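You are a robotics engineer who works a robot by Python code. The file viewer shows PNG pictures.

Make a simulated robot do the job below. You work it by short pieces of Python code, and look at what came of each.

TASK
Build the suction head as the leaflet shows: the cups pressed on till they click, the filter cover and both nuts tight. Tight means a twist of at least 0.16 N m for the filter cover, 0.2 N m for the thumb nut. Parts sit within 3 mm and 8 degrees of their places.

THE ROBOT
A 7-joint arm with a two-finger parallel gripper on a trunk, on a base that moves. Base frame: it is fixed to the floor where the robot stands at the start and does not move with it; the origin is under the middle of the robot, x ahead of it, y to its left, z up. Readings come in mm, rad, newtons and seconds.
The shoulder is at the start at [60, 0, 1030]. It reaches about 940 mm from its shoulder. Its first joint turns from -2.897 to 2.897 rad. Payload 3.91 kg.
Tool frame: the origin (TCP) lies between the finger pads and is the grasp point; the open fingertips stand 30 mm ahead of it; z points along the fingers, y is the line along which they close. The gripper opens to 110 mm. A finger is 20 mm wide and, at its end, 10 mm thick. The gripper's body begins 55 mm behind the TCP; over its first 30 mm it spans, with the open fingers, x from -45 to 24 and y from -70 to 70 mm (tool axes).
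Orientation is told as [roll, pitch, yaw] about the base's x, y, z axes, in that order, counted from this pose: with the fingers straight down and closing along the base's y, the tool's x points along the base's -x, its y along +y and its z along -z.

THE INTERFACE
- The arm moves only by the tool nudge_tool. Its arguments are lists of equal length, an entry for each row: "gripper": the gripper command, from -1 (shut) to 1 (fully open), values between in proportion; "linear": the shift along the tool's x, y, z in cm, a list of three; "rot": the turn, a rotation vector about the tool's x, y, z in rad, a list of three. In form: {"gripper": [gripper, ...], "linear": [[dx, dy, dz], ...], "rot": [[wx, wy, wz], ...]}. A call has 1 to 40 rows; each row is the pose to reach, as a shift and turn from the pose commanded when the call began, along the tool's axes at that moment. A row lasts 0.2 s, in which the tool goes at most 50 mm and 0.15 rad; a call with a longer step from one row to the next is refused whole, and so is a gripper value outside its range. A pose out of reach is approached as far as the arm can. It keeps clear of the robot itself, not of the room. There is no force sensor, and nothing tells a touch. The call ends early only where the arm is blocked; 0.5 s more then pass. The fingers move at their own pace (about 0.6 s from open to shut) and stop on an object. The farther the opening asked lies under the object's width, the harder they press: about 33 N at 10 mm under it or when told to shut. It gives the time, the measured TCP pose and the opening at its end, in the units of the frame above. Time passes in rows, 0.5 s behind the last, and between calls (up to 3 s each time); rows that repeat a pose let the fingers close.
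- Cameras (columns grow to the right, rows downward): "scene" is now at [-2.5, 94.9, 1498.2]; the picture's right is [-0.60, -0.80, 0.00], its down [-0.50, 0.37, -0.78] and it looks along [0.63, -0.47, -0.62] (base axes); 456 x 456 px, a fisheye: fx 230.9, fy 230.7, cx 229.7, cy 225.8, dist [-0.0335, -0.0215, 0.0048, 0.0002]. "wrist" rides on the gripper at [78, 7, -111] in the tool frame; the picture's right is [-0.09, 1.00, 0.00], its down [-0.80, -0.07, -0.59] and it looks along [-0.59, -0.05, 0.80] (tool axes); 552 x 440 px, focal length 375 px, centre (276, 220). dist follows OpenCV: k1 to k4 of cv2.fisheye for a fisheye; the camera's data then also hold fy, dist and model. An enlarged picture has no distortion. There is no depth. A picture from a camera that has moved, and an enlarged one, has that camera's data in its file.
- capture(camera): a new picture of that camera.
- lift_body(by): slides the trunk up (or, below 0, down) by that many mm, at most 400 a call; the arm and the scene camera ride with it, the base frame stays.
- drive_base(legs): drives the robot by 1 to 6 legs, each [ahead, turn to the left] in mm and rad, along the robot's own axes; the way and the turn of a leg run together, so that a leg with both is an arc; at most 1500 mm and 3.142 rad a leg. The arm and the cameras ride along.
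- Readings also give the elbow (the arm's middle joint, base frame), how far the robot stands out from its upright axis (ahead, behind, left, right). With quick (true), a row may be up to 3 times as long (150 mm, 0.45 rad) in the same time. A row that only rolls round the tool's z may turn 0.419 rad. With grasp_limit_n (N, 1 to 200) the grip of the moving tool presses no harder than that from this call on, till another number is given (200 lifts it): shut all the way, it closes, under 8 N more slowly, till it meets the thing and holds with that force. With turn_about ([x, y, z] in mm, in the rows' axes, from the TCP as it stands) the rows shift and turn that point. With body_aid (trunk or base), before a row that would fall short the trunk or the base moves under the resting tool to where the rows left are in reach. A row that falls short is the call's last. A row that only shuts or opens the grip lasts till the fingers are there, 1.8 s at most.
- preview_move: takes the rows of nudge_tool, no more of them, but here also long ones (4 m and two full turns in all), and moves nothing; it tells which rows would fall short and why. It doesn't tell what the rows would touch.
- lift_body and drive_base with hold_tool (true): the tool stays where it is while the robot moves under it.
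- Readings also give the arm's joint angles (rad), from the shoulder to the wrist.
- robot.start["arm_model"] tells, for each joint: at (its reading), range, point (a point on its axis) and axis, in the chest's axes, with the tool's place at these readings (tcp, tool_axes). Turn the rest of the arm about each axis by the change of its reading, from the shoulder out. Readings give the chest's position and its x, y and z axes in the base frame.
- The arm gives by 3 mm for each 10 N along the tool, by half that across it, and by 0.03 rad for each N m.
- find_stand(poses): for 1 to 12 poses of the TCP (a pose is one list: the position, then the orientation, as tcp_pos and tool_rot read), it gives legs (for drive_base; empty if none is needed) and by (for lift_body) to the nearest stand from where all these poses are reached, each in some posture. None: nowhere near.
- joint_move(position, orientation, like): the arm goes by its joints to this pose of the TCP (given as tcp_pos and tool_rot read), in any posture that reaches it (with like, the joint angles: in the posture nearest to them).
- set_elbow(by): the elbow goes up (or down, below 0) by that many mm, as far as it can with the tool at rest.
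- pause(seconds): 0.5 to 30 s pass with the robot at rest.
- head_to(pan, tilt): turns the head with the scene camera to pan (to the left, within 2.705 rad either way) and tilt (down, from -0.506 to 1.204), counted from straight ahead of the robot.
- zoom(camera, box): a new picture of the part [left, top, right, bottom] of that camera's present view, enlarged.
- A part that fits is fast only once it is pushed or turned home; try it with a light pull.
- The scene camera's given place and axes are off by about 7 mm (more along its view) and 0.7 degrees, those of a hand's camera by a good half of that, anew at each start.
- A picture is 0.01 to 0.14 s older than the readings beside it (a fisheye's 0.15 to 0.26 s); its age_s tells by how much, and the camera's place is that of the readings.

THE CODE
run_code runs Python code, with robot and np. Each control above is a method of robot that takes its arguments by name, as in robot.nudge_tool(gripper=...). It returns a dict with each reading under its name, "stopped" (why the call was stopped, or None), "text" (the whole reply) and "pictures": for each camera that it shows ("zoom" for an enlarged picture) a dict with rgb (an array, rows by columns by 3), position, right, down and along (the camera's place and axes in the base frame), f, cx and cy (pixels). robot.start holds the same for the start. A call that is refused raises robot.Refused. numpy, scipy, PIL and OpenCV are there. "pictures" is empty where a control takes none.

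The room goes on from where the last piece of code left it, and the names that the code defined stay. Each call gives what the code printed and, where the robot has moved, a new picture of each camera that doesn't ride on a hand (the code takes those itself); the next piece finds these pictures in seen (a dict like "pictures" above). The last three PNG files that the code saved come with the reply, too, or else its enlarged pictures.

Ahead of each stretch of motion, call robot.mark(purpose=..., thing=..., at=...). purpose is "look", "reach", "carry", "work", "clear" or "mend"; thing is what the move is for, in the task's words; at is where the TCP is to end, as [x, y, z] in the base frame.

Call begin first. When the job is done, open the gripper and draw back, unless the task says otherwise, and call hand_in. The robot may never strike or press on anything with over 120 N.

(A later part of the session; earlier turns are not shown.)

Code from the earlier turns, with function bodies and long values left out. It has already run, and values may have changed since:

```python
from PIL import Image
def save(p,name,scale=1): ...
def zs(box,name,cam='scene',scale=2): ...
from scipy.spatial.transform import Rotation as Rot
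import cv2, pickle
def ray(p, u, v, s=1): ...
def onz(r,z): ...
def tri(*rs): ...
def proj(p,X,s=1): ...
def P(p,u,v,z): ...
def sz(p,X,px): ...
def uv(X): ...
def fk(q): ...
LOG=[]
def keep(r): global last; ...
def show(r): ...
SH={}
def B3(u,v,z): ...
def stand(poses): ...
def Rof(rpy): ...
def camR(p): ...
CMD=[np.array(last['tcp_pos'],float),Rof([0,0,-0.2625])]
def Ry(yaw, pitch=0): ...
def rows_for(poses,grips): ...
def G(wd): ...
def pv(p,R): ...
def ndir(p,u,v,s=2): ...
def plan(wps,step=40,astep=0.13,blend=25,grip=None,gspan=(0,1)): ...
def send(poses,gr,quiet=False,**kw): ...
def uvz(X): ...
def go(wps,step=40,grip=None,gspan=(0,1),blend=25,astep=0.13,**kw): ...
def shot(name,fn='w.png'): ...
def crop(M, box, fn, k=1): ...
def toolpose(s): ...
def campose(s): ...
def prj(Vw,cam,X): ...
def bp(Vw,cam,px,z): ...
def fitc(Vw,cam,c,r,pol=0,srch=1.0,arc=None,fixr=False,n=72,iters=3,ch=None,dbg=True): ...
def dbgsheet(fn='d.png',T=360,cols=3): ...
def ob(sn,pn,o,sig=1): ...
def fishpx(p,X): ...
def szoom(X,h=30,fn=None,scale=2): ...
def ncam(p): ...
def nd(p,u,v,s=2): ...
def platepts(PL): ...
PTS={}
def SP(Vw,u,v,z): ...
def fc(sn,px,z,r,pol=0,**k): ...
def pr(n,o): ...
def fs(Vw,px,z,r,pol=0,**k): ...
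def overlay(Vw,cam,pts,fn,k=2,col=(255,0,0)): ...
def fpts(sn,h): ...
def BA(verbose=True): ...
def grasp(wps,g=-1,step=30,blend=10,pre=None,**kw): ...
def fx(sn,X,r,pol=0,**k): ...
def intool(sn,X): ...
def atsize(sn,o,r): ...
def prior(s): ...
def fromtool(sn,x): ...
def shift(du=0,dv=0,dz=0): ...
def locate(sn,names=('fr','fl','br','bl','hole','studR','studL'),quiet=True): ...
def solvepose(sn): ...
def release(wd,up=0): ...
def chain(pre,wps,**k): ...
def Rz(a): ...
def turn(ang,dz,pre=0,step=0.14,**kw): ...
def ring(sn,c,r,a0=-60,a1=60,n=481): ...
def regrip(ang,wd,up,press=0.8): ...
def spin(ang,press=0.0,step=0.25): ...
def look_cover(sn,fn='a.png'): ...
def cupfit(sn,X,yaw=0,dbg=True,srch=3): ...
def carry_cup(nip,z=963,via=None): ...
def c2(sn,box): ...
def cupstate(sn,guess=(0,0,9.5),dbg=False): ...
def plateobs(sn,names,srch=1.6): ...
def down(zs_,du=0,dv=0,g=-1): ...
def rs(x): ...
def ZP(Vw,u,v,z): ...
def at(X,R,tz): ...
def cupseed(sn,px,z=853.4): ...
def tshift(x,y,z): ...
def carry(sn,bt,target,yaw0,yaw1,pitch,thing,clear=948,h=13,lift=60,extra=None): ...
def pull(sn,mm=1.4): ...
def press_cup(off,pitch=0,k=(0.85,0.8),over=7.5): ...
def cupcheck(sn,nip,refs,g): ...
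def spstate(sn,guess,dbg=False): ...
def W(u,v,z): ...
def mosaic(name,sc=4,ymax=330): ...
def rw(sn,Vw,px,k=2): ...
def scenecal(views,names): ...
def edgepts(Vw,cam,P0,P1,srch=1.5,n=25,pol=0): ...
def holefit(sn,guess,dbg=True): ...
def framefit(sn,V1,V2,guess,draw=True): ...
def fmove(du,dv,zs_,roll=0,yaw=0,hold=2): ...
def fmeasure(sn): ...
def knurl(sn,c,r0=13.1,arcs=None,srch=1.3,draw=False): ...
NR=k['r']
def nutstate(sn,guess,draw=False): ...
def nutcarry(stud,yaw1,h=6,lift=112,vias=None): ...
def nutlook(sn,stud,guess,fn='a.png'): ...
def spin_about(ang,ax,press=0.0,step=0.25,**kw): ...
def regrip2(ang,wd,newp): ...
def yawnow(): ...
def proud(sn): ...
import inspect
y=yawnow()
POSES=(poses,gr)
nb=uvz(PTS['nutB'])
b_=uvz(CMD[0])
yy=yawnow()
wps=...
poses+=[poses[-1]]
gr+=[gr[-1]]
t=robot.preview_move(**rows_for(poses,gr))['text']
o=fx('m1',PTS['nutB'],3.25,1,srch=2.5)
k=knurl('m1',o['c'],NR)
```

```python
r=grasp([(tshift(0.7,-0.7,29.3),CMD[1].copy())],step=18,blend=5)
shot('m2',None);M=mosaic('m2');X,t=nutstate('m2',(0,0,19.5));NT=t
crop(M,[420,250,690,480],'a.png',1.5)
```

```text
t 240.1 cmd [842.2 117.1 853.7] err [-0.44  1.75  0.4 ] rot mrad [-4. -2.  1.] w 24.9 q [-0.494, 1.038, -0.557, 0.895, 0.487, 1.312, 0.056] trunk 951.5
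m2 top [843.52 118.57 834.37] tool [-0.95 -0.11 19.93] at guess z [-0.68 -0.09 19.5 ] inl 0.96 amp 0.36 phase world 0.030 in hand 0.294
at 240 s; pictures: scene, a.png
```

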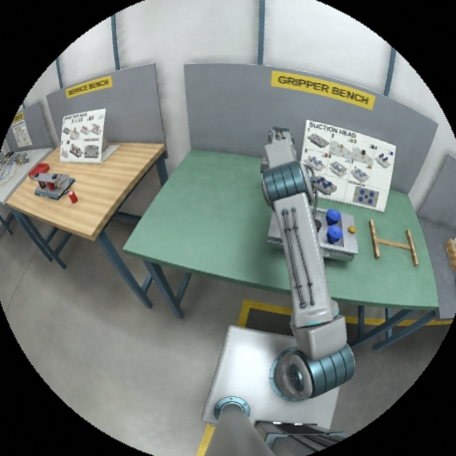

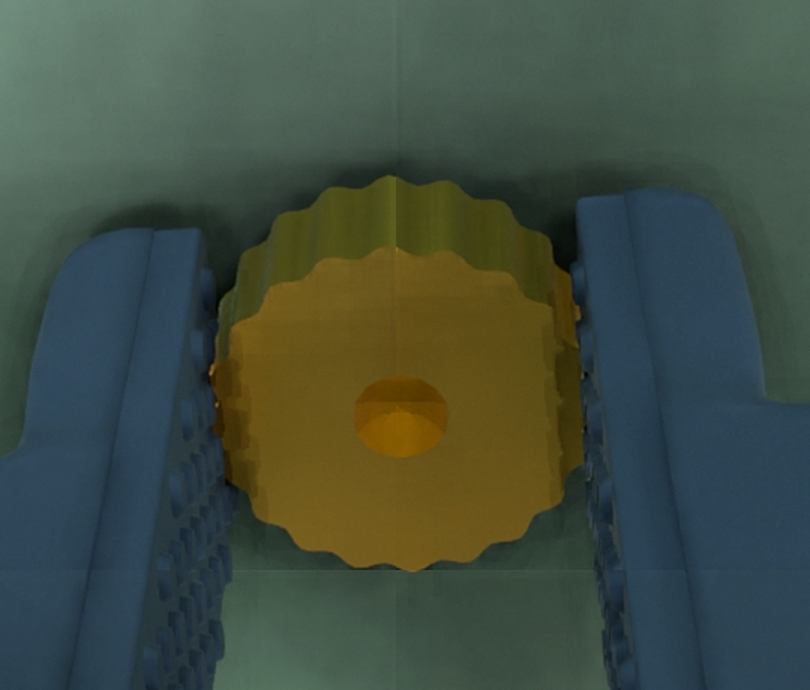

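```python
sL=uvz(PTS['studL'])
def testrange(y1,y2):
    ps=[(B3(842,117,900),Ry(0.0)),(B3(740,100,985),Ry(y1*.45)),(B3(sL[0],sL[1],975),Ry(y1*.97)),(B3(sL[0],sL[1],945),Ry(y1))]
    n_=int(np.ceil((y1-y2)/1.0))
    ps+=[(B3(sL[0],sL[1],945),Ry(y1+(y2-y1)*(i+1)/n_)) for i in range(n_)]
    return robot.preview_move(**rows_for(ps,[-1]*len(ps)))
for y1,y2 in[(2.6,-2.6),(2.9,-2.9),(3.0,-3.4)]:
    try: print(y1,y2,testrange(y1,y2)['text'])
    except Exception as e: print(y1,y2,e)
```

```text
2.6 -2.6 every row is in reach
2.9 -2.9 every row is in reach
3.0 -3.4 every row is in reach
at 240 s; pictures: scene
```

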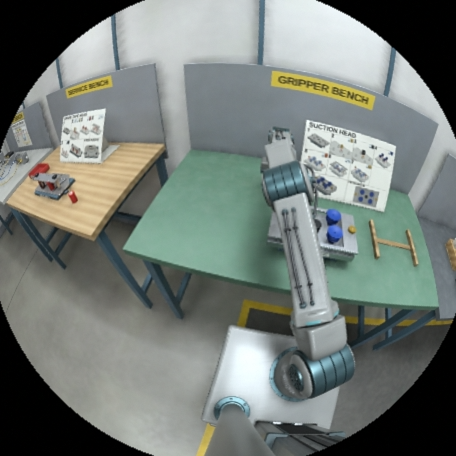

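```python
NT=np.array([-0.9,-0.11,19.9])
r=nutcarry('studL',2.65,vias=lambda W,b0,n,d:[W(b0[0]+70*d[0],b0[1]+70*d[1],925,.33),W(n[0]-50*d[0],n[1]-50*d[1],955,.78)])
def hoverlook(sn,stud):
    s=shot(sn,None);M=mosaic(sn);locate(sn,('h_fr','h_br','h_fl','h_bl','covtop','studL','studR'))
    X,t=nutstate(sn,NT);p_,R_=toolpose(SH[sn]);bt=SH[sn]['nut'][2]['c']+R_[:,2]*14.5
    print('bottom - tip',uvz(bt-PTS[stud]),'from size',uvz(X+R_[:,2]*14.5-PTS[stud]))
    return M
M=hoverlook('m3','studL');save(SH['m3']['pic'],'w.png',2)
```

```text
t 245.0 cmd [611.11  85.27 964.88] err [-1.12  0.18  0.02] rot mrad [ 0.9 -0.5 -0. ] w 24.9 q [-0.449, 0.244, -0.133, 1.843, 0.038, 1.056, -2.344] trunk 951.6
h_fl m3 n 1 cost 0.0 pose [609.87  85.56 965.41] pose-cmd [-1.24  0.29  0.54] [ 0.96 -0.11 -0.08]
m3 top [609.07  86.14 945.4 ] tool [-0.98 -0.12 20.01] at guess z [-0.9  -0.11 19.9 ] inl 0.96 amp 0.37 phase world 0.164 in hand 0.293
bottom - tip [-1.23  0.32  7.24] from size [-1.3   0.36  7.13]
at 245 s; pictures: scene, w.png
```

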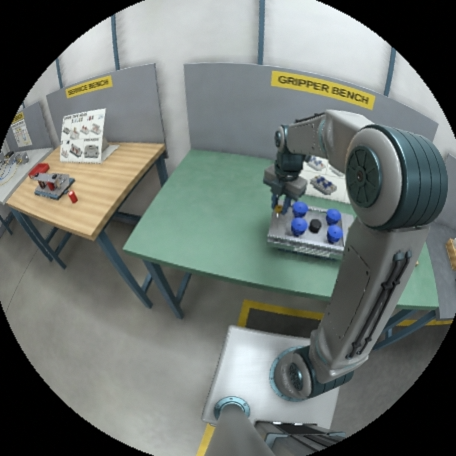

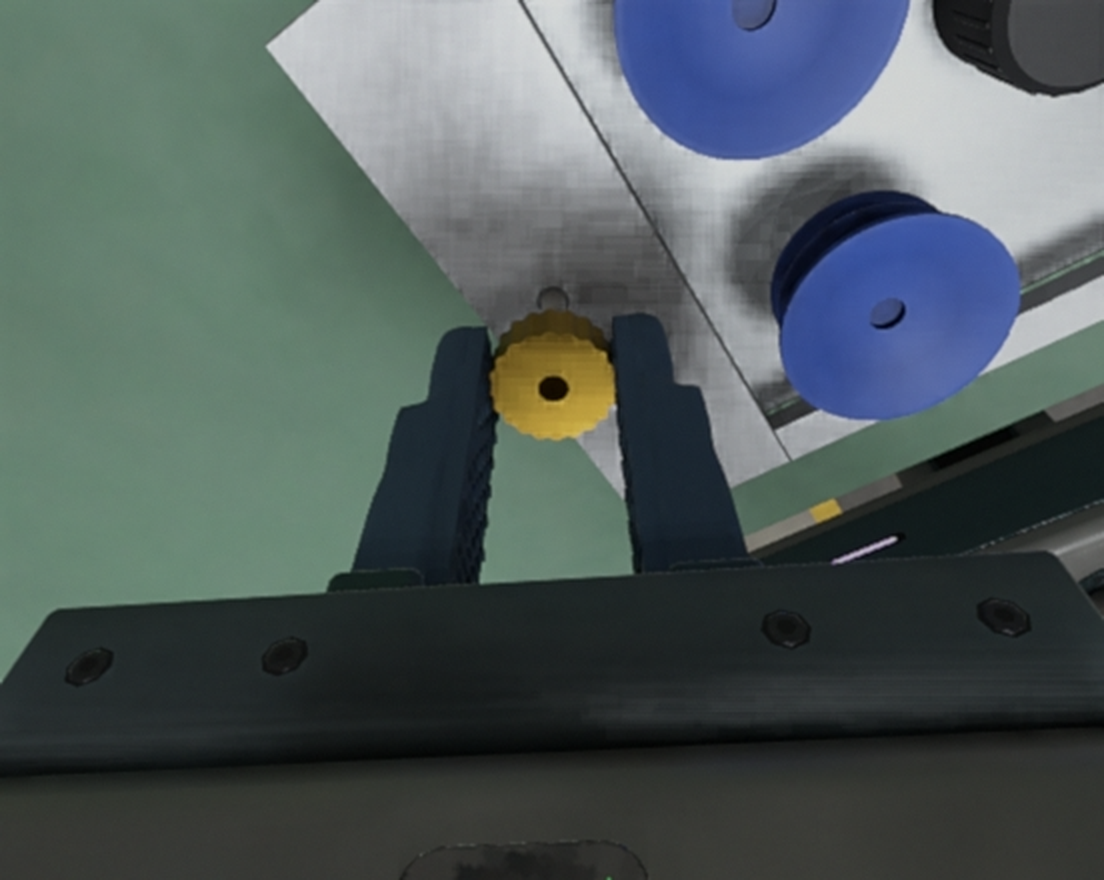

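```python
s=SH['m3'];cam=campose(s);Vw=s['M']
im=Vw['rgb'].copy()
foot=PTS['studL'].copy();foot[2]=907.8
an=np.linspace(0,2*np.pi,40)
px=prj(Vw,cam,foot+3.0*np.c_[np.cos(an),np.sin(an),0*an])
c0=prj(Vw,cam,foot)[0];print(c0,im.shape)
x0,y0_=int(c0[0])-130,int(c0[1])-110
cr=cv2.resize(im[y0_:y0_+260,x0:x0+260],None,fx=3,fy=3,interpolation=cv2.INTER_CUBIC)
for q in px: cv2.circle(cr,(int((q[0]-x0)*3),int((q[1]-y0_)*3)),1,(255,0,0),-1)
Image.fromarray(cr).save('a.png')
for nm,rr in [('cup_fl',None),('h_bl',None)]: print(nm,prj(Vw,cam,PTS[nm]))
```

```text
[1104.87  604.65] (1320, 2208, 3)
cup_fl [[1794.62  653.85]]
h_bl [[1507.2    11.63]]
at 245 s; pictures: a.png
```

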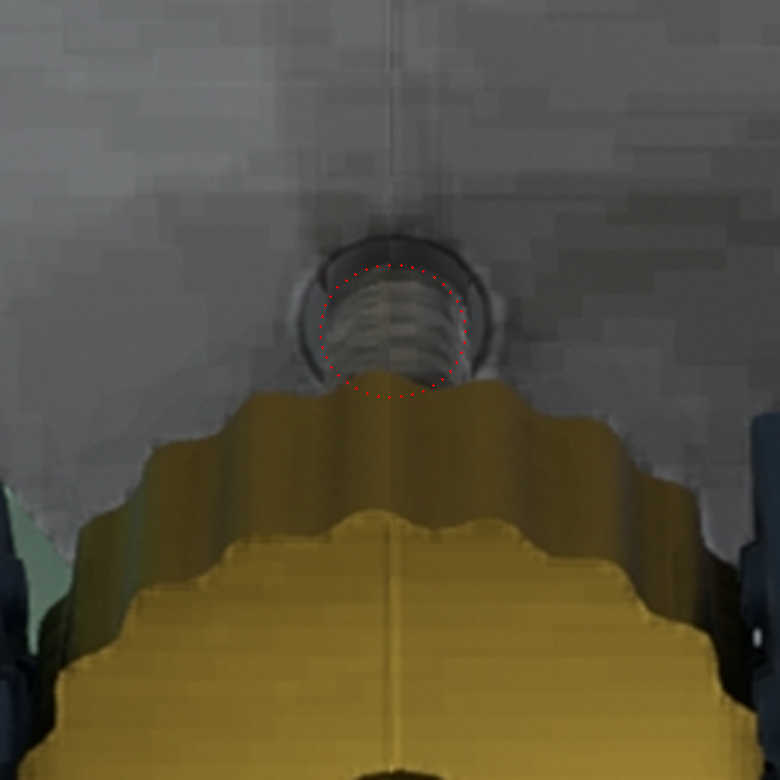

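```python
rr=robot.capture(camera='wrist');print(rr.keys())
p_=rr['pictures']['wrist'];print(uvz(p_['position']-SH['m3']['pic']['position']))
for l in LOG[-22:-12]:
    print(l[0],uvz(l[1]),np.round(uvz(l[3]-l[1]),2),l[5])
for k in ['n2','n3','n4','n5','n6','n7']:
    p_,R_=toolpose(SH[k]);print(k,uvz(SH[k]['cmd'][0]),uvz(p_-SH[k]['cmd'][0]),uvz(SH[k]['nut'][2]['c']-PTS['studR']))
```

```text
dict_keys(['stopped', 'text', 'taken', 'pictures'])
[0. 0. 0.]
180.8 [ 468.75 -195.    854.7 ] [ 0.24 -0.49 -1.  ] 24.9
185.4 [ 609.37 -157.36  964.29] [-0.83 -1.04  0.61] 24.9
186.9 [ 609.65 -156.58  952.29] [-0.11  0.62  0.51] 24.9
188.0 [ 609.3  -156.88  945.29] [-0.33 -0.06  0.81] 24.9
198.3 [ 610.36 -157.61  944.8 ] [-0.46  0.3   1.5 ] 25.3
202.8 [ 610.36 -157.61  943.8 ] [-1.06 -0.17  0.4 ] 25.3
207.3 [ 610.36 -157.61  943.9 ] [-0.81 -0.31  0.8 ] 25.3
210.9 [ 610.36 -157.61  943.1 ] [-0.07 -0.01 -0.4 ] 25.3
213.2 [ 610.36 -157.61  942.9 ] [-0.27  0.35 -0.5 ] 25.3
217.9 [ 610.36 -157.61  943.1 ] [-1.61  0.71  0.7 ] 25.3
n2 [ 468.75 -195.    854.7 ] [ 0.67 -0.55 -0.16] [-142.09  -37.55  -88.73]
n3 [ 609.37 -157.36  964.29] [-0.4  -0.8   0.85] [-0.41 -0.87 22.05]
n4 [ 609.65 -156.58  952.29] [ 0.31 -0.4   0.55] [0.47 0.44 9.52]
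n5 [ 609.3  -156.88  945.29] [-0.11 -0.23  0.76] [-0.06  0.13  2.73]
n6 [ 611.28 -157.79  943.49] [ 0.19 -0.61  2.29] [ 0.11 -0.08  2.1 ]
n7 [ 609.21 -157.4   943.49] [-0.21 -0.46  1.83] [-0.26  0.06  1.65]
at 245 s; pictures: none, as the robot has not moved
```

```python
robot.mark(purpose='carry',thing='thumb nut',at=list(shift(0.6,-0.1,-19.5)))
r=down([3,5.5,7.5,9.5,12],0.6,-0.15)
M=hoverlook('m4','studL');crop(M,[420,250,690,480],'a.png',1.5)
```

```text
t 246.4 cmd [611.71  85.12 952.88] err [0.15 1.47 0.02] rot mrad [ 0.9 -0.5 -2. ] w 24.9 q [-0.443, 0.26, -0.129, 1.859, 0.04, 1.023, -2.346] trunk 951.6
h_fl h_bl m4 n 2 cost 1.2 pose [611.33  85.61 953.21] pose-cmd [-0.38  0.49  0.34] [ 1.58 -0.03 -0.12]
m4 top [610.57  86.18 933.27] tool [-0.93 -0.12 19.94] at guess z [-0.9  -0.11 19.9 ] inl 0.99 amp 0.37 phase world 0.164 in hand 0.294
bottom - tip [ 0.22  0.4  -4.96] from size [ 0.2   0.41 -5.  ]
at 246 s; pictures: scene, a.png
```

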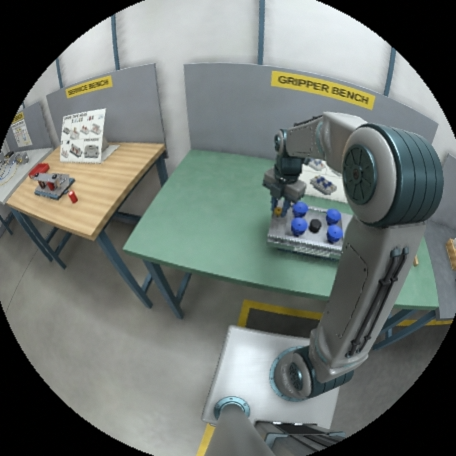

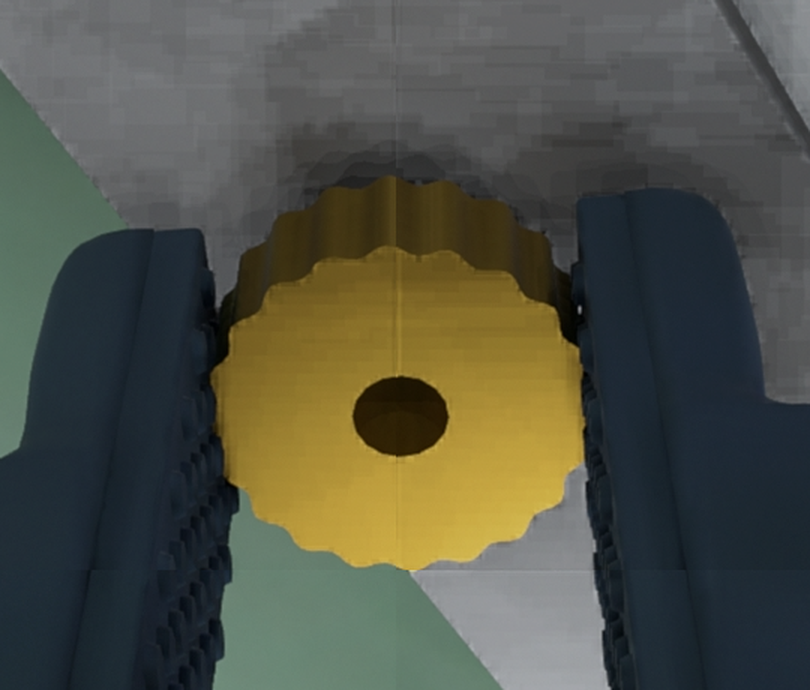

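```python
robot.mark(purpose='work',thing='thumb nut',at=list(shift(-0.4,0,-9)))
r=down([3,5.5,7.4],-0.4,0.0)
M=hoverlook('m5','studL')
if abs(SH['m5']['nut'][2]['c'][2]-926.3)<0.8 and not r['stopped']:
    r=spin_about(5.3,(-0.93,-0.12),press=1.8,step=0.3)
    CMD[1]=CMD[1]
    nutlook('m6','studL',(-0.9,-.1,20.0));print(proud('m6'),yawnow(),r['joint angles'])
```

```text
t 247.3 cmd [611.31  85.12 945.48] err [-0.22  0.12  0.82] rot mrad [ 0.9 -0.5 -2. ] w 24.9 q [-0.442, 0.267, -0.127, 1.869, 0.042, 1.005, -2.347] trunk 951.6
h_fl h_bl m5 n 2 cost 0.6 pose [610.77  85.31 946.23] pose-cmd [-0.54  0.19  0.76] [-0.25  0.31 -0.19]
m5 top [610.08  85.77 926.27] tool [-0.82 -0.09 19.96] at guess z [-0.79 -0.08 19.9 ] inl 0.99 amp 0.37 phase world 0.163 in hand 0.292
bottom - tip [ -0.26  -0.05 -11.94] from size [ -0.3   -0.03 -12.  ]
t 251.5 cmd [611.42  86.   943.68] err [-0.67  0.08  1.02] rot [-2.7  0.8 -1. ] w 24.9 q7 2.538
h_bl covtop m6 n 2 cost 0.2 pose [610.8   85.8  945.17] pose-cmd [-0.63 -0.2   1.5 ] [-3.05  0.17 -0.07]
m6 top [609.76  85.31 924.79] tool [-1.12 -0.11 20.38] at guess z [-0.87 -0.09 20.  ] inl 0.82 amp 0.37 phase world 0.202 in hand 0.290
   top - stud tip [-0.38 -0.38  1.4 ] nut bottom over frame 2.15
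-2.04 -2.65 [-1.215, 0.494, -1.143, 1.869, 0.503, 1.107, 2.538]
at 252 s; pictures: scene, a.png
```

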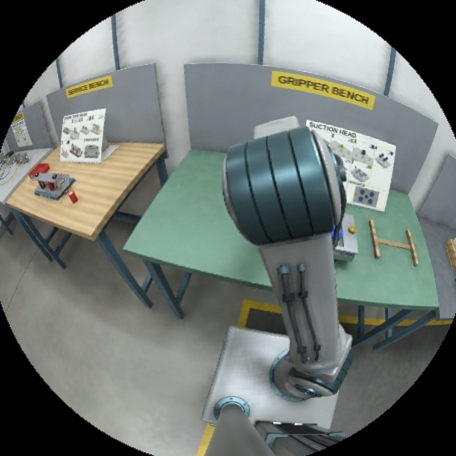

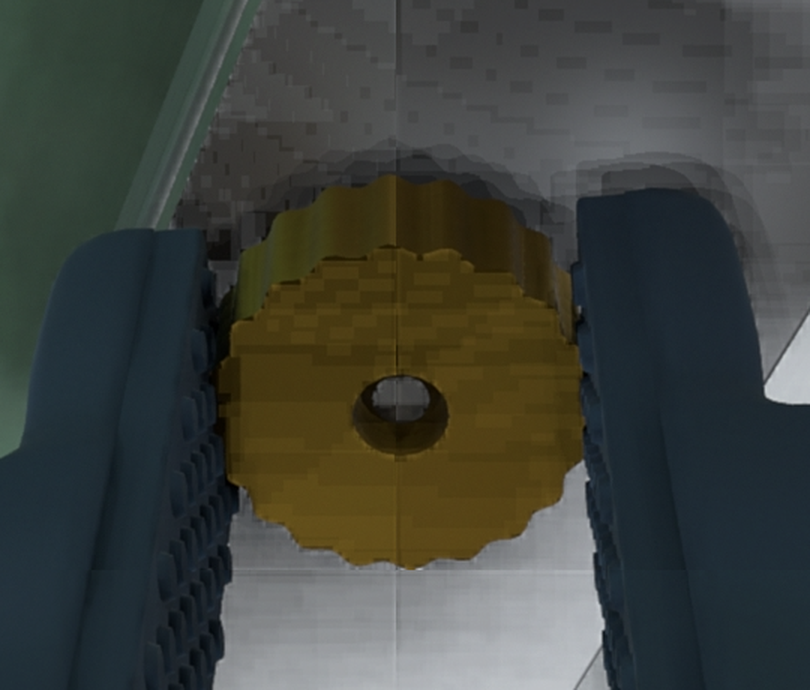

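```python
robot.mark(purpose='work',thing='thumb nut',at=list(B3(sL[0],sL[1],944)))
r=regrip2(5.5,36,B3(sL[0],sL[1],944.8))
nutlook('m7','studL',(0,-.1,20.0));print(proud('m7'),yawnow())
if not r['stopped'] and abs(SH['m7']['nut'][1][0])<1.2 and SH['m7']['nut'][2]['inl']>.7:
    r=spin(5.1,0.9,0.3)
    nutlook('m8','studL',(0,-.1,20.0));print(proud('m8'),yawnow())
```

```text
t 255.9 cmd [610.37  85.79 944.8 ] err [-0.23  0.64  1.1 ] rot mrad [-0.3 -1.   3. ] w 25.4 q [-0.403, 0.264, -0.079, 1.874, 0.023, 1.002, -2.532] trunk 951.2
h_fl h_bl studL m7 n 3 cost 5.1 pose [609.96  85.79 945.64] pose-cmd [-0.41 -0.    0.84] [-1.09 -2.05  3.41]
m7 top [610.18  85.81 925.56] tool [ 0.16 -0.1  20.09] at guess z [ 0.22 -0.09 20.  ] inl 0.94 amp 0.36 phase world 0.201 in hand 0.127
   top - stud tip [-0.13  0.    1.87] nut bottom over frame 2.62
-1.97 2.85
t 260.0 cmd [610.37  85.79 943.9 ] err [-1.43  0.1   0.1 ] rot mrad [1.4 0.2 2. ] w 25.4 q [-1.154, 0.438, -1.037, 1.874, 0.429, 1.075, 2.199] trunk 951.9
h_bl studL m8 n 2 cost 1.7 pose [610.14  85.44 944.75] pose-cmd [-0.23 -0.35  0.85] [-0.41 -0.64  2.28]
m8 top [609.99  85.42 924.25] tool [-0.11 -0.12 20.51] at guess z [ 0.21 -0.09 20.  ] inl 0.86 amp 0.36 phase world 0.127 in hand 0.128
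   top - stud tip [-0.16 -0.14  0.98] nut bottom over frame 1.73
-1.26 -2.2499999999999996
at 260 s; pictures: scene, a.png
```

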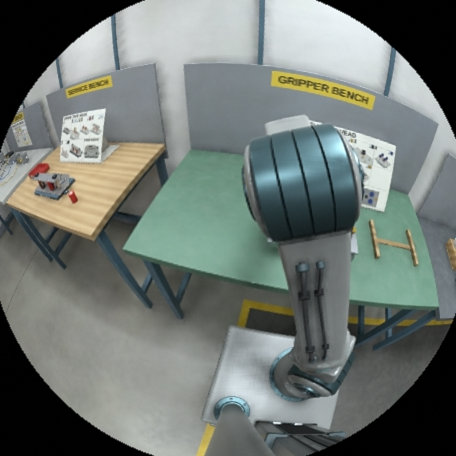

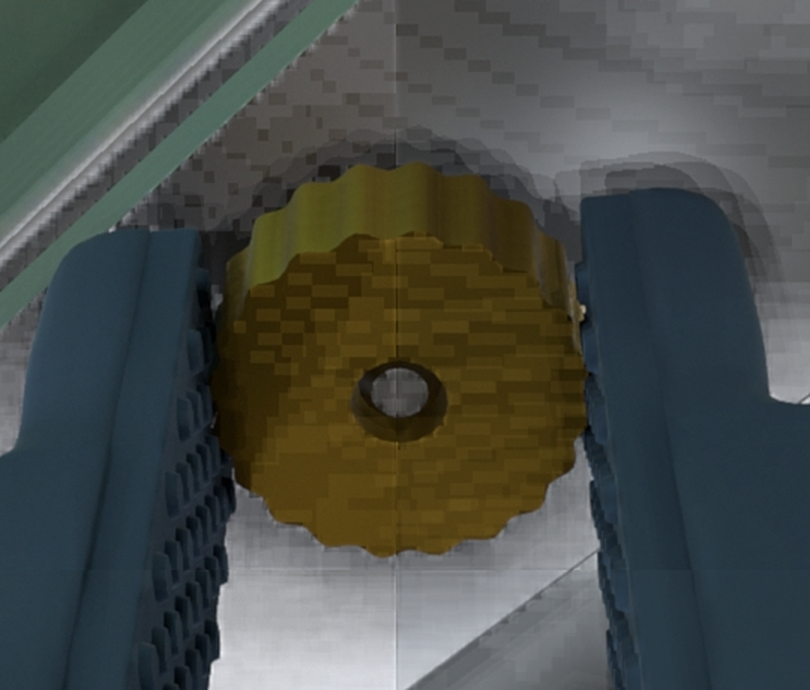

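```python
for i,sn in enumerate(['m9','m10']):
    r=regrip(5.1,36,0.1)
    if r['stopped']: break
    r=spin(5.1,0.85,0.3)
    nutlook(sn,'studL',(0,-.1,20.4));print(proud(sn),yawnow())
    if r['stopped'] or SH[sn]['nut'][2]['inl']<.7: break
```

```text
t 264.2 cmd [610.37  85.79 944.  ] err [-1.3  -0.38  0.1 ] rot mrad [-1.5 -1.6  3. ] w 25.1 q [-0.403, 0.267, -0.079, 1.876, 0.023, 0.998, -2.536] trunk 951.9
t 268.2 cmd [610.37  85.79 943.15] err [-0.44 -0.87  1.05] rot mrad [ 0.4 -4.2 -5. ] w 25.0 q [-1.157, 0.436, -1.038, 1.88, 0.429, 1.068, 2.204] trunk 951.9
h_bl studL m9 n 2 cost 0.8 pose [610.17  85.55 943.72] pose-cmd [-0.2  -0.24  0.57] [-0.21 -4.01 -4.03]
m9 top [610.05  85.47 923.51] tool [-0.18 -0.1  20.21] at guess z [-0.3  -0.11 20.4 ] inl 0.89 amp 0.35 phase world 0.096 in hand 0.103
   top - stud tip [-0.4  -0.41 -0.45] nut bottom over frame 0.3
-0.44 -2.2499999999999996
t 272.4 cmd [610.37  85.79 943.25] err [-0.22  0.22  0.15] rot mrad [-4.4 -0.8  2. ] w 25.0 q [-0.417, 0.269, -0.093, 1.876, 0.024, 0.998, -2.534] trunk 951.5
t 276.5 cmd [610.37  85.79 942.4 ] err [-0.35 -0.43  0.3 ] rot mrad [-1.9 -2.3 -2. ] w 25.0 q [-1.157, 0.44, -1.04, 1.881, 0.431, 1.066, 2.203] trunk 951.7
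h_bl studL m10 n 2 cost 0.3 pose [609.89  85.26 942.5 ] pose-cmd [-0.48 -0.53  0.1 ] [-2.87 -3.12 -2.48]
m10 top [610.09  85.53 922.81] tool [ 0.34 -0.09 19.69] at guess z [-0.11 -0.13 20.4 ] inl 0.88 amp 0.37 phase world 0.311 in hand 0.002
   top - stud tip [-0.59 -0.59 -1.67] nut bottom over frame -0.92
0.39 -2.2499999999999996
at 276 s; pictures: scene, a.png
```

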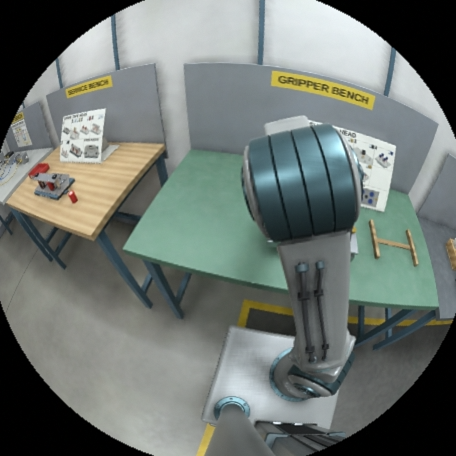

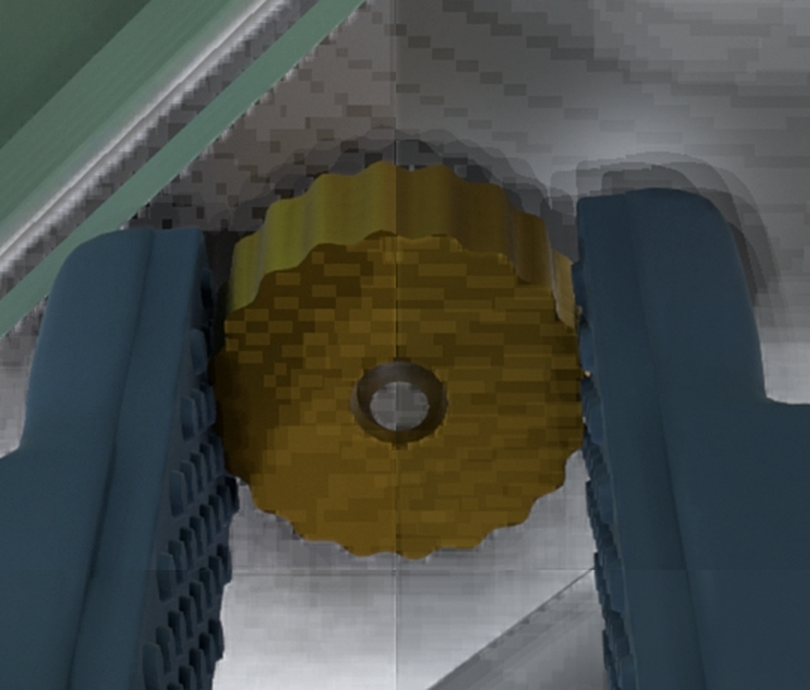

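```python
r=regrip(5.1,36,0.3)
nutlook('m11','studL',(0,-.1,20.2));print(proud('m11'),yawnow())
if not r['stopped']:
    Rs_=CMD[1].copy();ps_=shift(0,0,-0.8)
    angs=list(np.linspace(0,4.35,16)[1:])+[4.55,4.7,4.85,5.0,5.1]
    r=send([(ps_,Rz(-a)@Rs_) for a in angs],[-1]*len(angs))
    nutlook('m12','studL',(0,-.1,20.2));print(proud('m12'),yawnow())
```

```text
t 280.7 cmd [610.37  85.79 942.7 ] err [-0.99  1.15  0.3 ] rot mrad [ 1.5  1.6 -0. ] w 25.5 q [-0.415, 0.271, -0.094, 1.874, 0.03, 0.998, -2.538] trunk 951.5
h_fl h_bl studL m11 n 3 cost 5.1 pose [610.34  85.67 942.98] pose-cmd [-0.03 -0.12  0.28] [-0.5   1.3   0.36]
m11 top [610.2   85.8  923.21] tool [-0.15 -0.09 19.77] at guess z [-0.42 -0.12 20.2 ] inl 0.95 amp 0.36 phase world 0.310 in hand 0.239
   top - stud tip [-0.42  0.11 -1.  ] nut bottom over frame -0.25
0.38 2.85
t 285.2 cmd [610.37  85.79 941.9 ] err [0.68 1.09 0.9 ] rot mrad [-2.  -0.9  3. ] w 25.3 q [-1.141, 0.436, -1.018, 1.874, 0.421, 1.068, 2.206] trunk 951.3
h_bl studL m12 n 2 cost 0.1 pose [610.91  86.43 942.27] pose-cmd [0.54 0.64 0.37] [-2.44 -0.75  4.23]
m12 top [610.08  85.51 922.01] tool [-1.21 -0.11 20.26] at guess z [-1.18 -0.11 20.2 ] inl 0.88 amp 0.36 phase world 0.155 in hand 0.154
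   top - stud tip [-0.27 -0.26 -1.71] nut bottom over frame -0.96
1.13 -2.2499999999999996
at 285 s; pictures: scene, a.png
```

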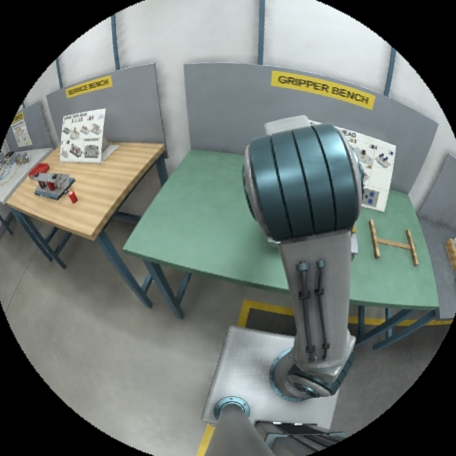

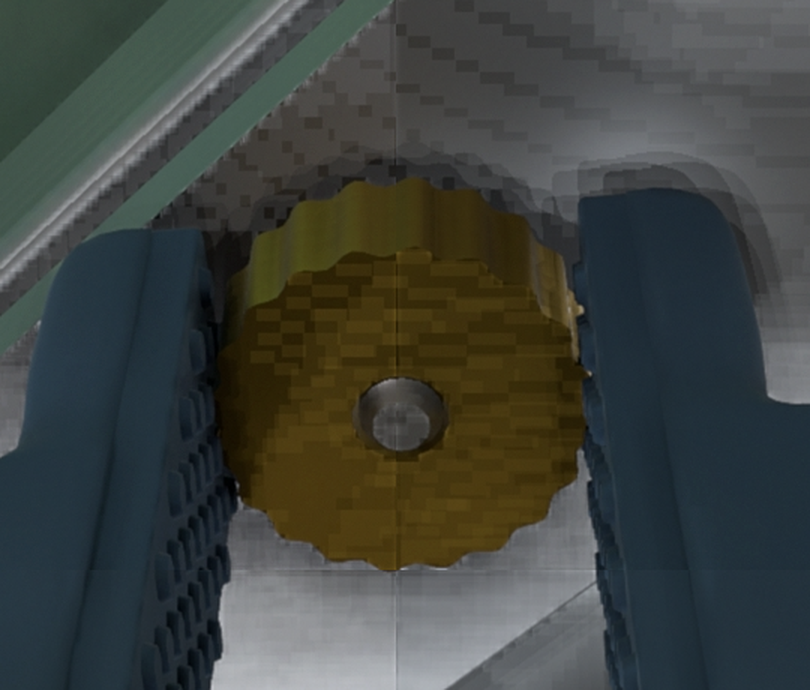

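```python
r=spin(0.39,0.0,0.1)
nutlook('m13','studL',(-1,-.1,20.2));print(proud('m13'),yawnow(),r['tool_rot'])
```

```text
t 286.4 cmd [610.37  85.79 941.9 ] err [0.03 0.81 1.  ] rot mrad [ 0.5 -0.9  9. ] w 25.2 q [-1.208, 0.487, -1.126, 1.88, 0.497, 1.091, 2.522] trunk 952.1
h_bl covtop studL m13 n 3 cost 1.2 pose [610.45  85.8  942.33] pose-cmd [0.08 0.   0.43] [-0.47 -2.16  9.52]
m13 top [610.01  85.63 922.04] tool [-0.49 -0.1  20.29] at guess z [-0.44 -0.1  20.2 ] inl 0.83 amp 0.37 phase world 0.034 in hand 0.103
   top - stud tip [-0.3  -0.14 -1.65] nut bottom over frame -0.89
1.16 -2.6399999999999997 [0.0, 0.001, -2.897]
at 286 s; pictures: scene, a.png
```

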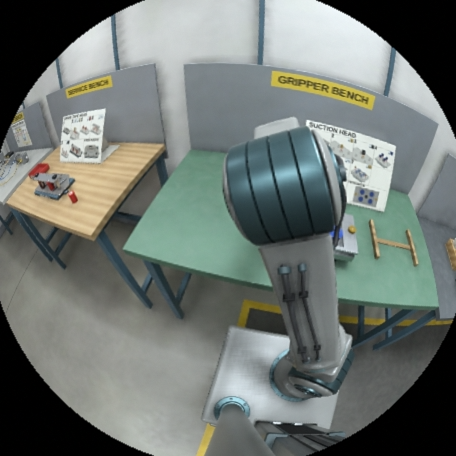

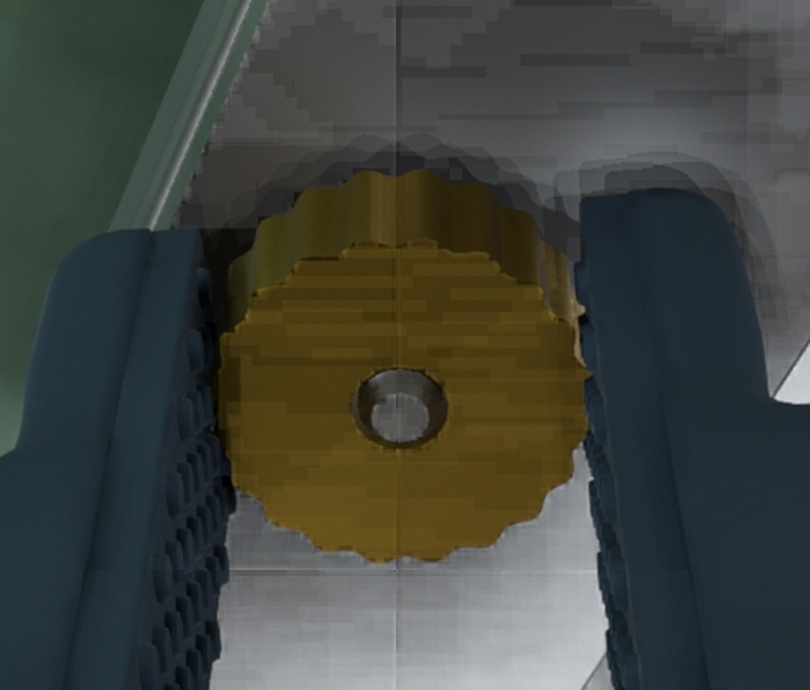

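```python
r=spin(0.36,0.0,0.09)
nutlook('m14','studL',(-.5,-.1,20.2));print(proud('m14'),yawnow(),r['tool_rot'])
```

```text
t 287.6 cmd [610.37  85.79 941.9 ] err [-0.26  0.73  1.1 ] rot mrad [ 0.4 -3.   1.8] w 24.9 q [-1.255, 0.538, -1.213, 1.881, 0.562, 1.119, 2.831] trunk 952.1
h_fl h_bl studL m14 n 3 cost 4.2 pose [610.15  85.64 942.36] pose-cmd [-0.22 -0.15  0.46] [-0.41 -3.01  3.78]
m14 top [610.02  85.74 922.13] tool [-0.17 -0.13 20.23] at guess z [-0.15 -0.13 20.2 ] inl 0.86 amp 0.36 phase world 0.030 in hand 0.150
   top - stud tip [-0.32 -0.05 -1.61] nut bottom over frame -0.86
1.17 3.283185307179587 [0.0, 0.003, 3.019]
at 288 s; pictures: scene, a.png
```

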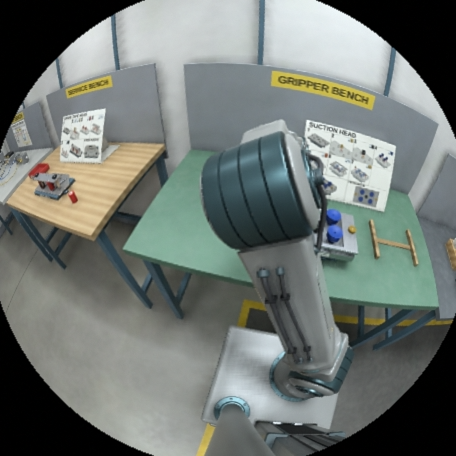

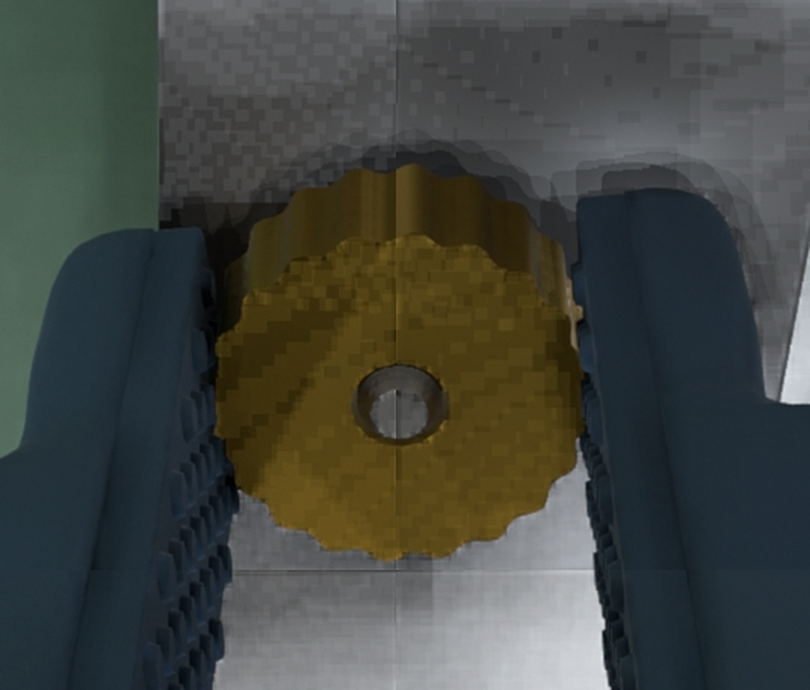

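```python
Rs_=CMD[1].copy();ps=[(CMD[0].copy(),Rz(-a)@Rs_) for a in (0.07,0.14)]
t=robot.preview_move(**rows_for(ps,[-1,-1]))['text'];print(t)
if t=='every row is in reach':
    r=send(ps,[-1,-1])
    nutlook('m15','studL',(-.2,-.1,20.2));print(proud('m15'),yawnow(),r['tool_rot'])
```

```text
every row is in reach
t 288.2 cmd [610.37  85.79 941.9 ] err [-0.07  0.06  0.8 ] rot mrad [ 1.  -3.  13.8] w 25.0 q [-1.293, 0.595, -1.295, 1.883, 0.632, 1.155, 2.901] trunk 952.0
h_fl h_bl studL m15 n 3 cost 6.4 pose [609.66  85.67 942.39] pose-cmd [-0.71 -0.12  0.49] [ 0.27 -3.29 15.36]
m15 top [610.09  85.78 922.23] tool [ 0.36 -0.1  20.17] at guess z [ 0.34 -0.1  20.2 ] inl 0.83 amp 0.37 phase world 0.024 in hand 0.273
   top - stud tip [-0.3  -0.01 -1.58] nut bottom over frame -0.83
1.15 3.143185307179587 [-0.001, 0.003, 2.891]
at 288 s; pictures: scene, a.png
```

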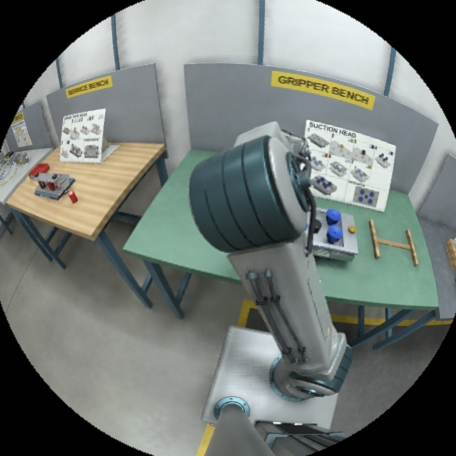

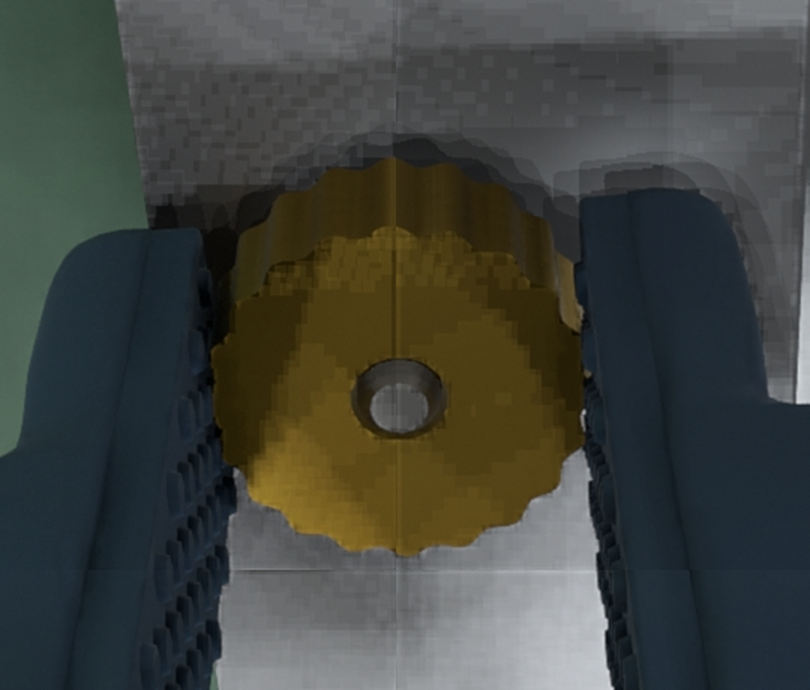

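```python
ya=last['tool_rot'][2]
endp=B3(600,130,1095)
robot.mark(purpose='clear',thing='thumb nut',at=list(endp))
r=send(*release(48))
print('spring back',r['tool_rot'][2]-ya, r['tool_rot'])
Rs_=CMD[1].copy();b_=uvz(CMD[0])
wps=[(B3(b_[0],b_[1],990),Rz(0.15)@Rs_),(endp,Rz(1.3)@Rs_)]
poses,gr=plan(wps,blend=15,astep=0.14)
t=robot.preview_move(**rows_for(poses,gr))['text'];print(len(poses),t)
if t=='every row is in reach':
    r=send(poses,gr);shot('fin','w.png')
```

```text
t 288.8 cmd [610.37  85.79 941.9 ] err [-0.15  0.35  0.7 ] rot mrad [ 2.  -3.   1.8] w 48.1 q [-1.293, 0.597, -1.297, 1.883, 0.634, 1.155, 2.909] trunk 951.9
spring back -0.01200000000000001 [-0.002, 0.003, 2.879]
11 every row is in reach
t 291.5 cmd [ 600.  130. 1095.] err [ 0.71 -0.22 -0.6 ] rot mrad [-4.6  2.3  1. ] w 48.1 q [-1.314, 0.349, -1.155, 1.538, 0.316, 1.464, 1.99] trunk 950.4
at 291 s; pictures: scene, w.png
```

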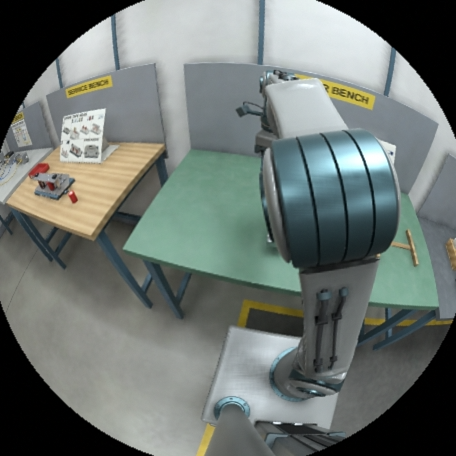

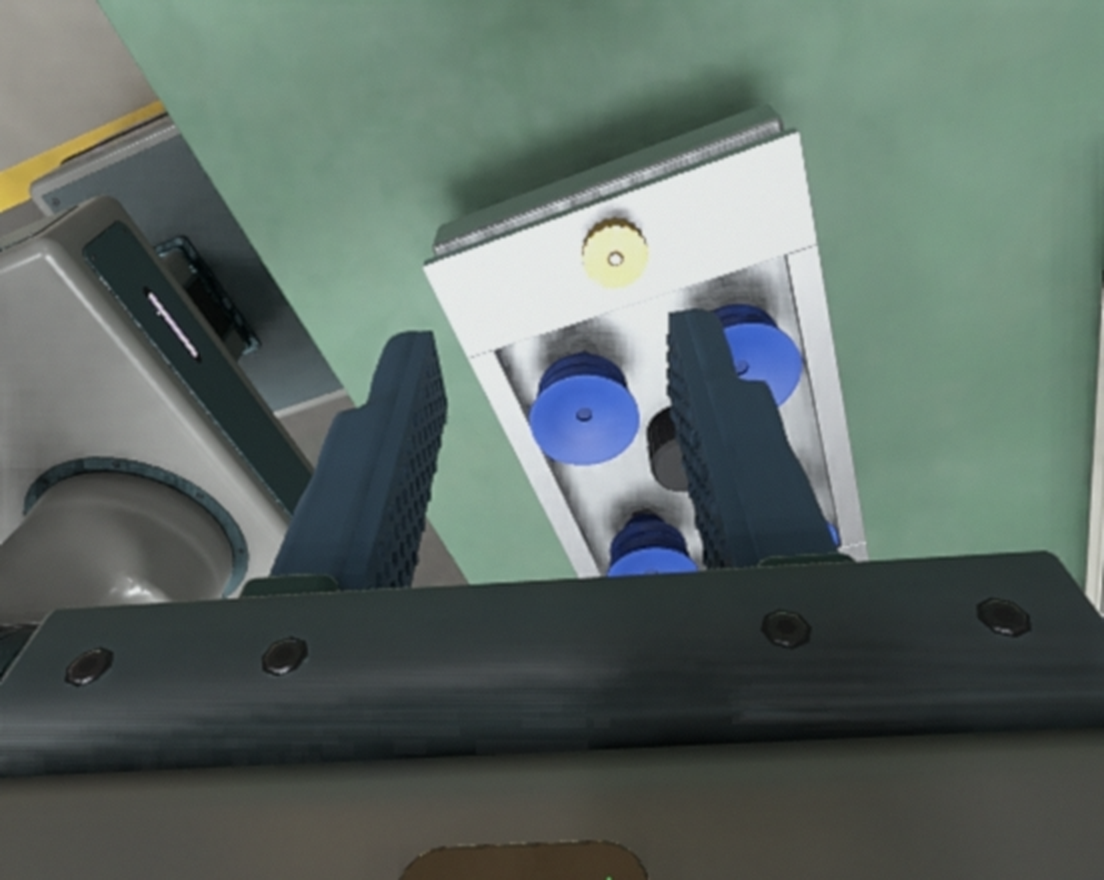

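```python
M=mosaic('fin');locate('fin',('h_fr','h_br','h_fl','h_bl','covtop','studL','studR'))
s=SH['fin'];cam=campose(s);im=M['rgb'].copy() if isinstance(M,dict) else s['M']['rgb'].copy()
for k in ['h_fl','h_bl','h_fr','h_br','covtop','studL']:
    q=prj(s['M'],cam,PTS[k])[0];cv2.circle(im,(int(q[0]),int(q[1])),4,(255,0,0),-1)
Image.fromarray(im[150:1200,780:1800]).save('a.png')
s=SH['m14'];cam=campose(s);im=s['M']['rgb'].copy()
for k in ['h_fl','h_bl','h_fr','h_br','covtop','studL']:
    q=prj(s['M'],cam,PTS[k])[0];cv2.circle(im,(int(q[0]),int(q[1])),5,(255,0,0),-1)
Image.fromarray(cv2.resize(im,None,fx=.5,fy=.5,interpolation=cv2.INTER_AREA)).save('b.png')
```

```text
h_fr h_fl h_bl studL fin n 4 cost 1.4 pose [ 600.63  130.02 1095.25] pose-cmd [0.63 0.02 0.25] [-4.92  0.86  2.1 ]
at 291 s; pictures: a.png, b.png
```

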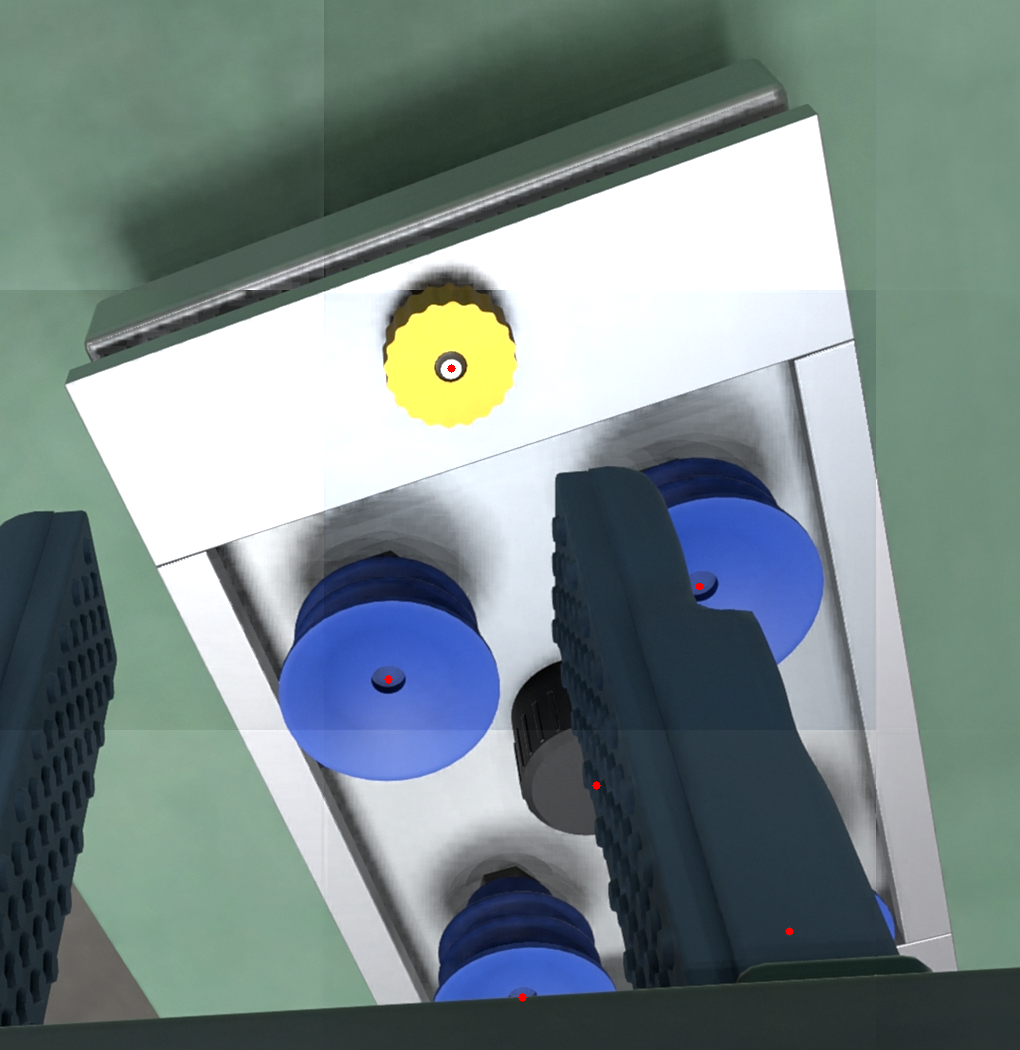

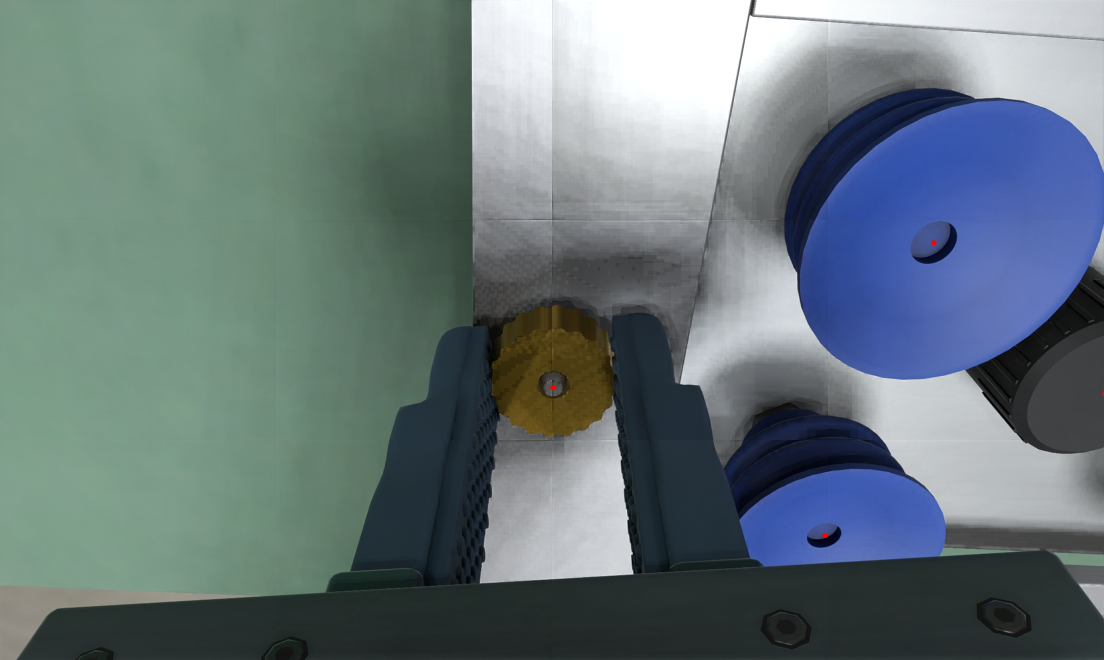

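Request:
hand_in()

```text
Handed in.
```

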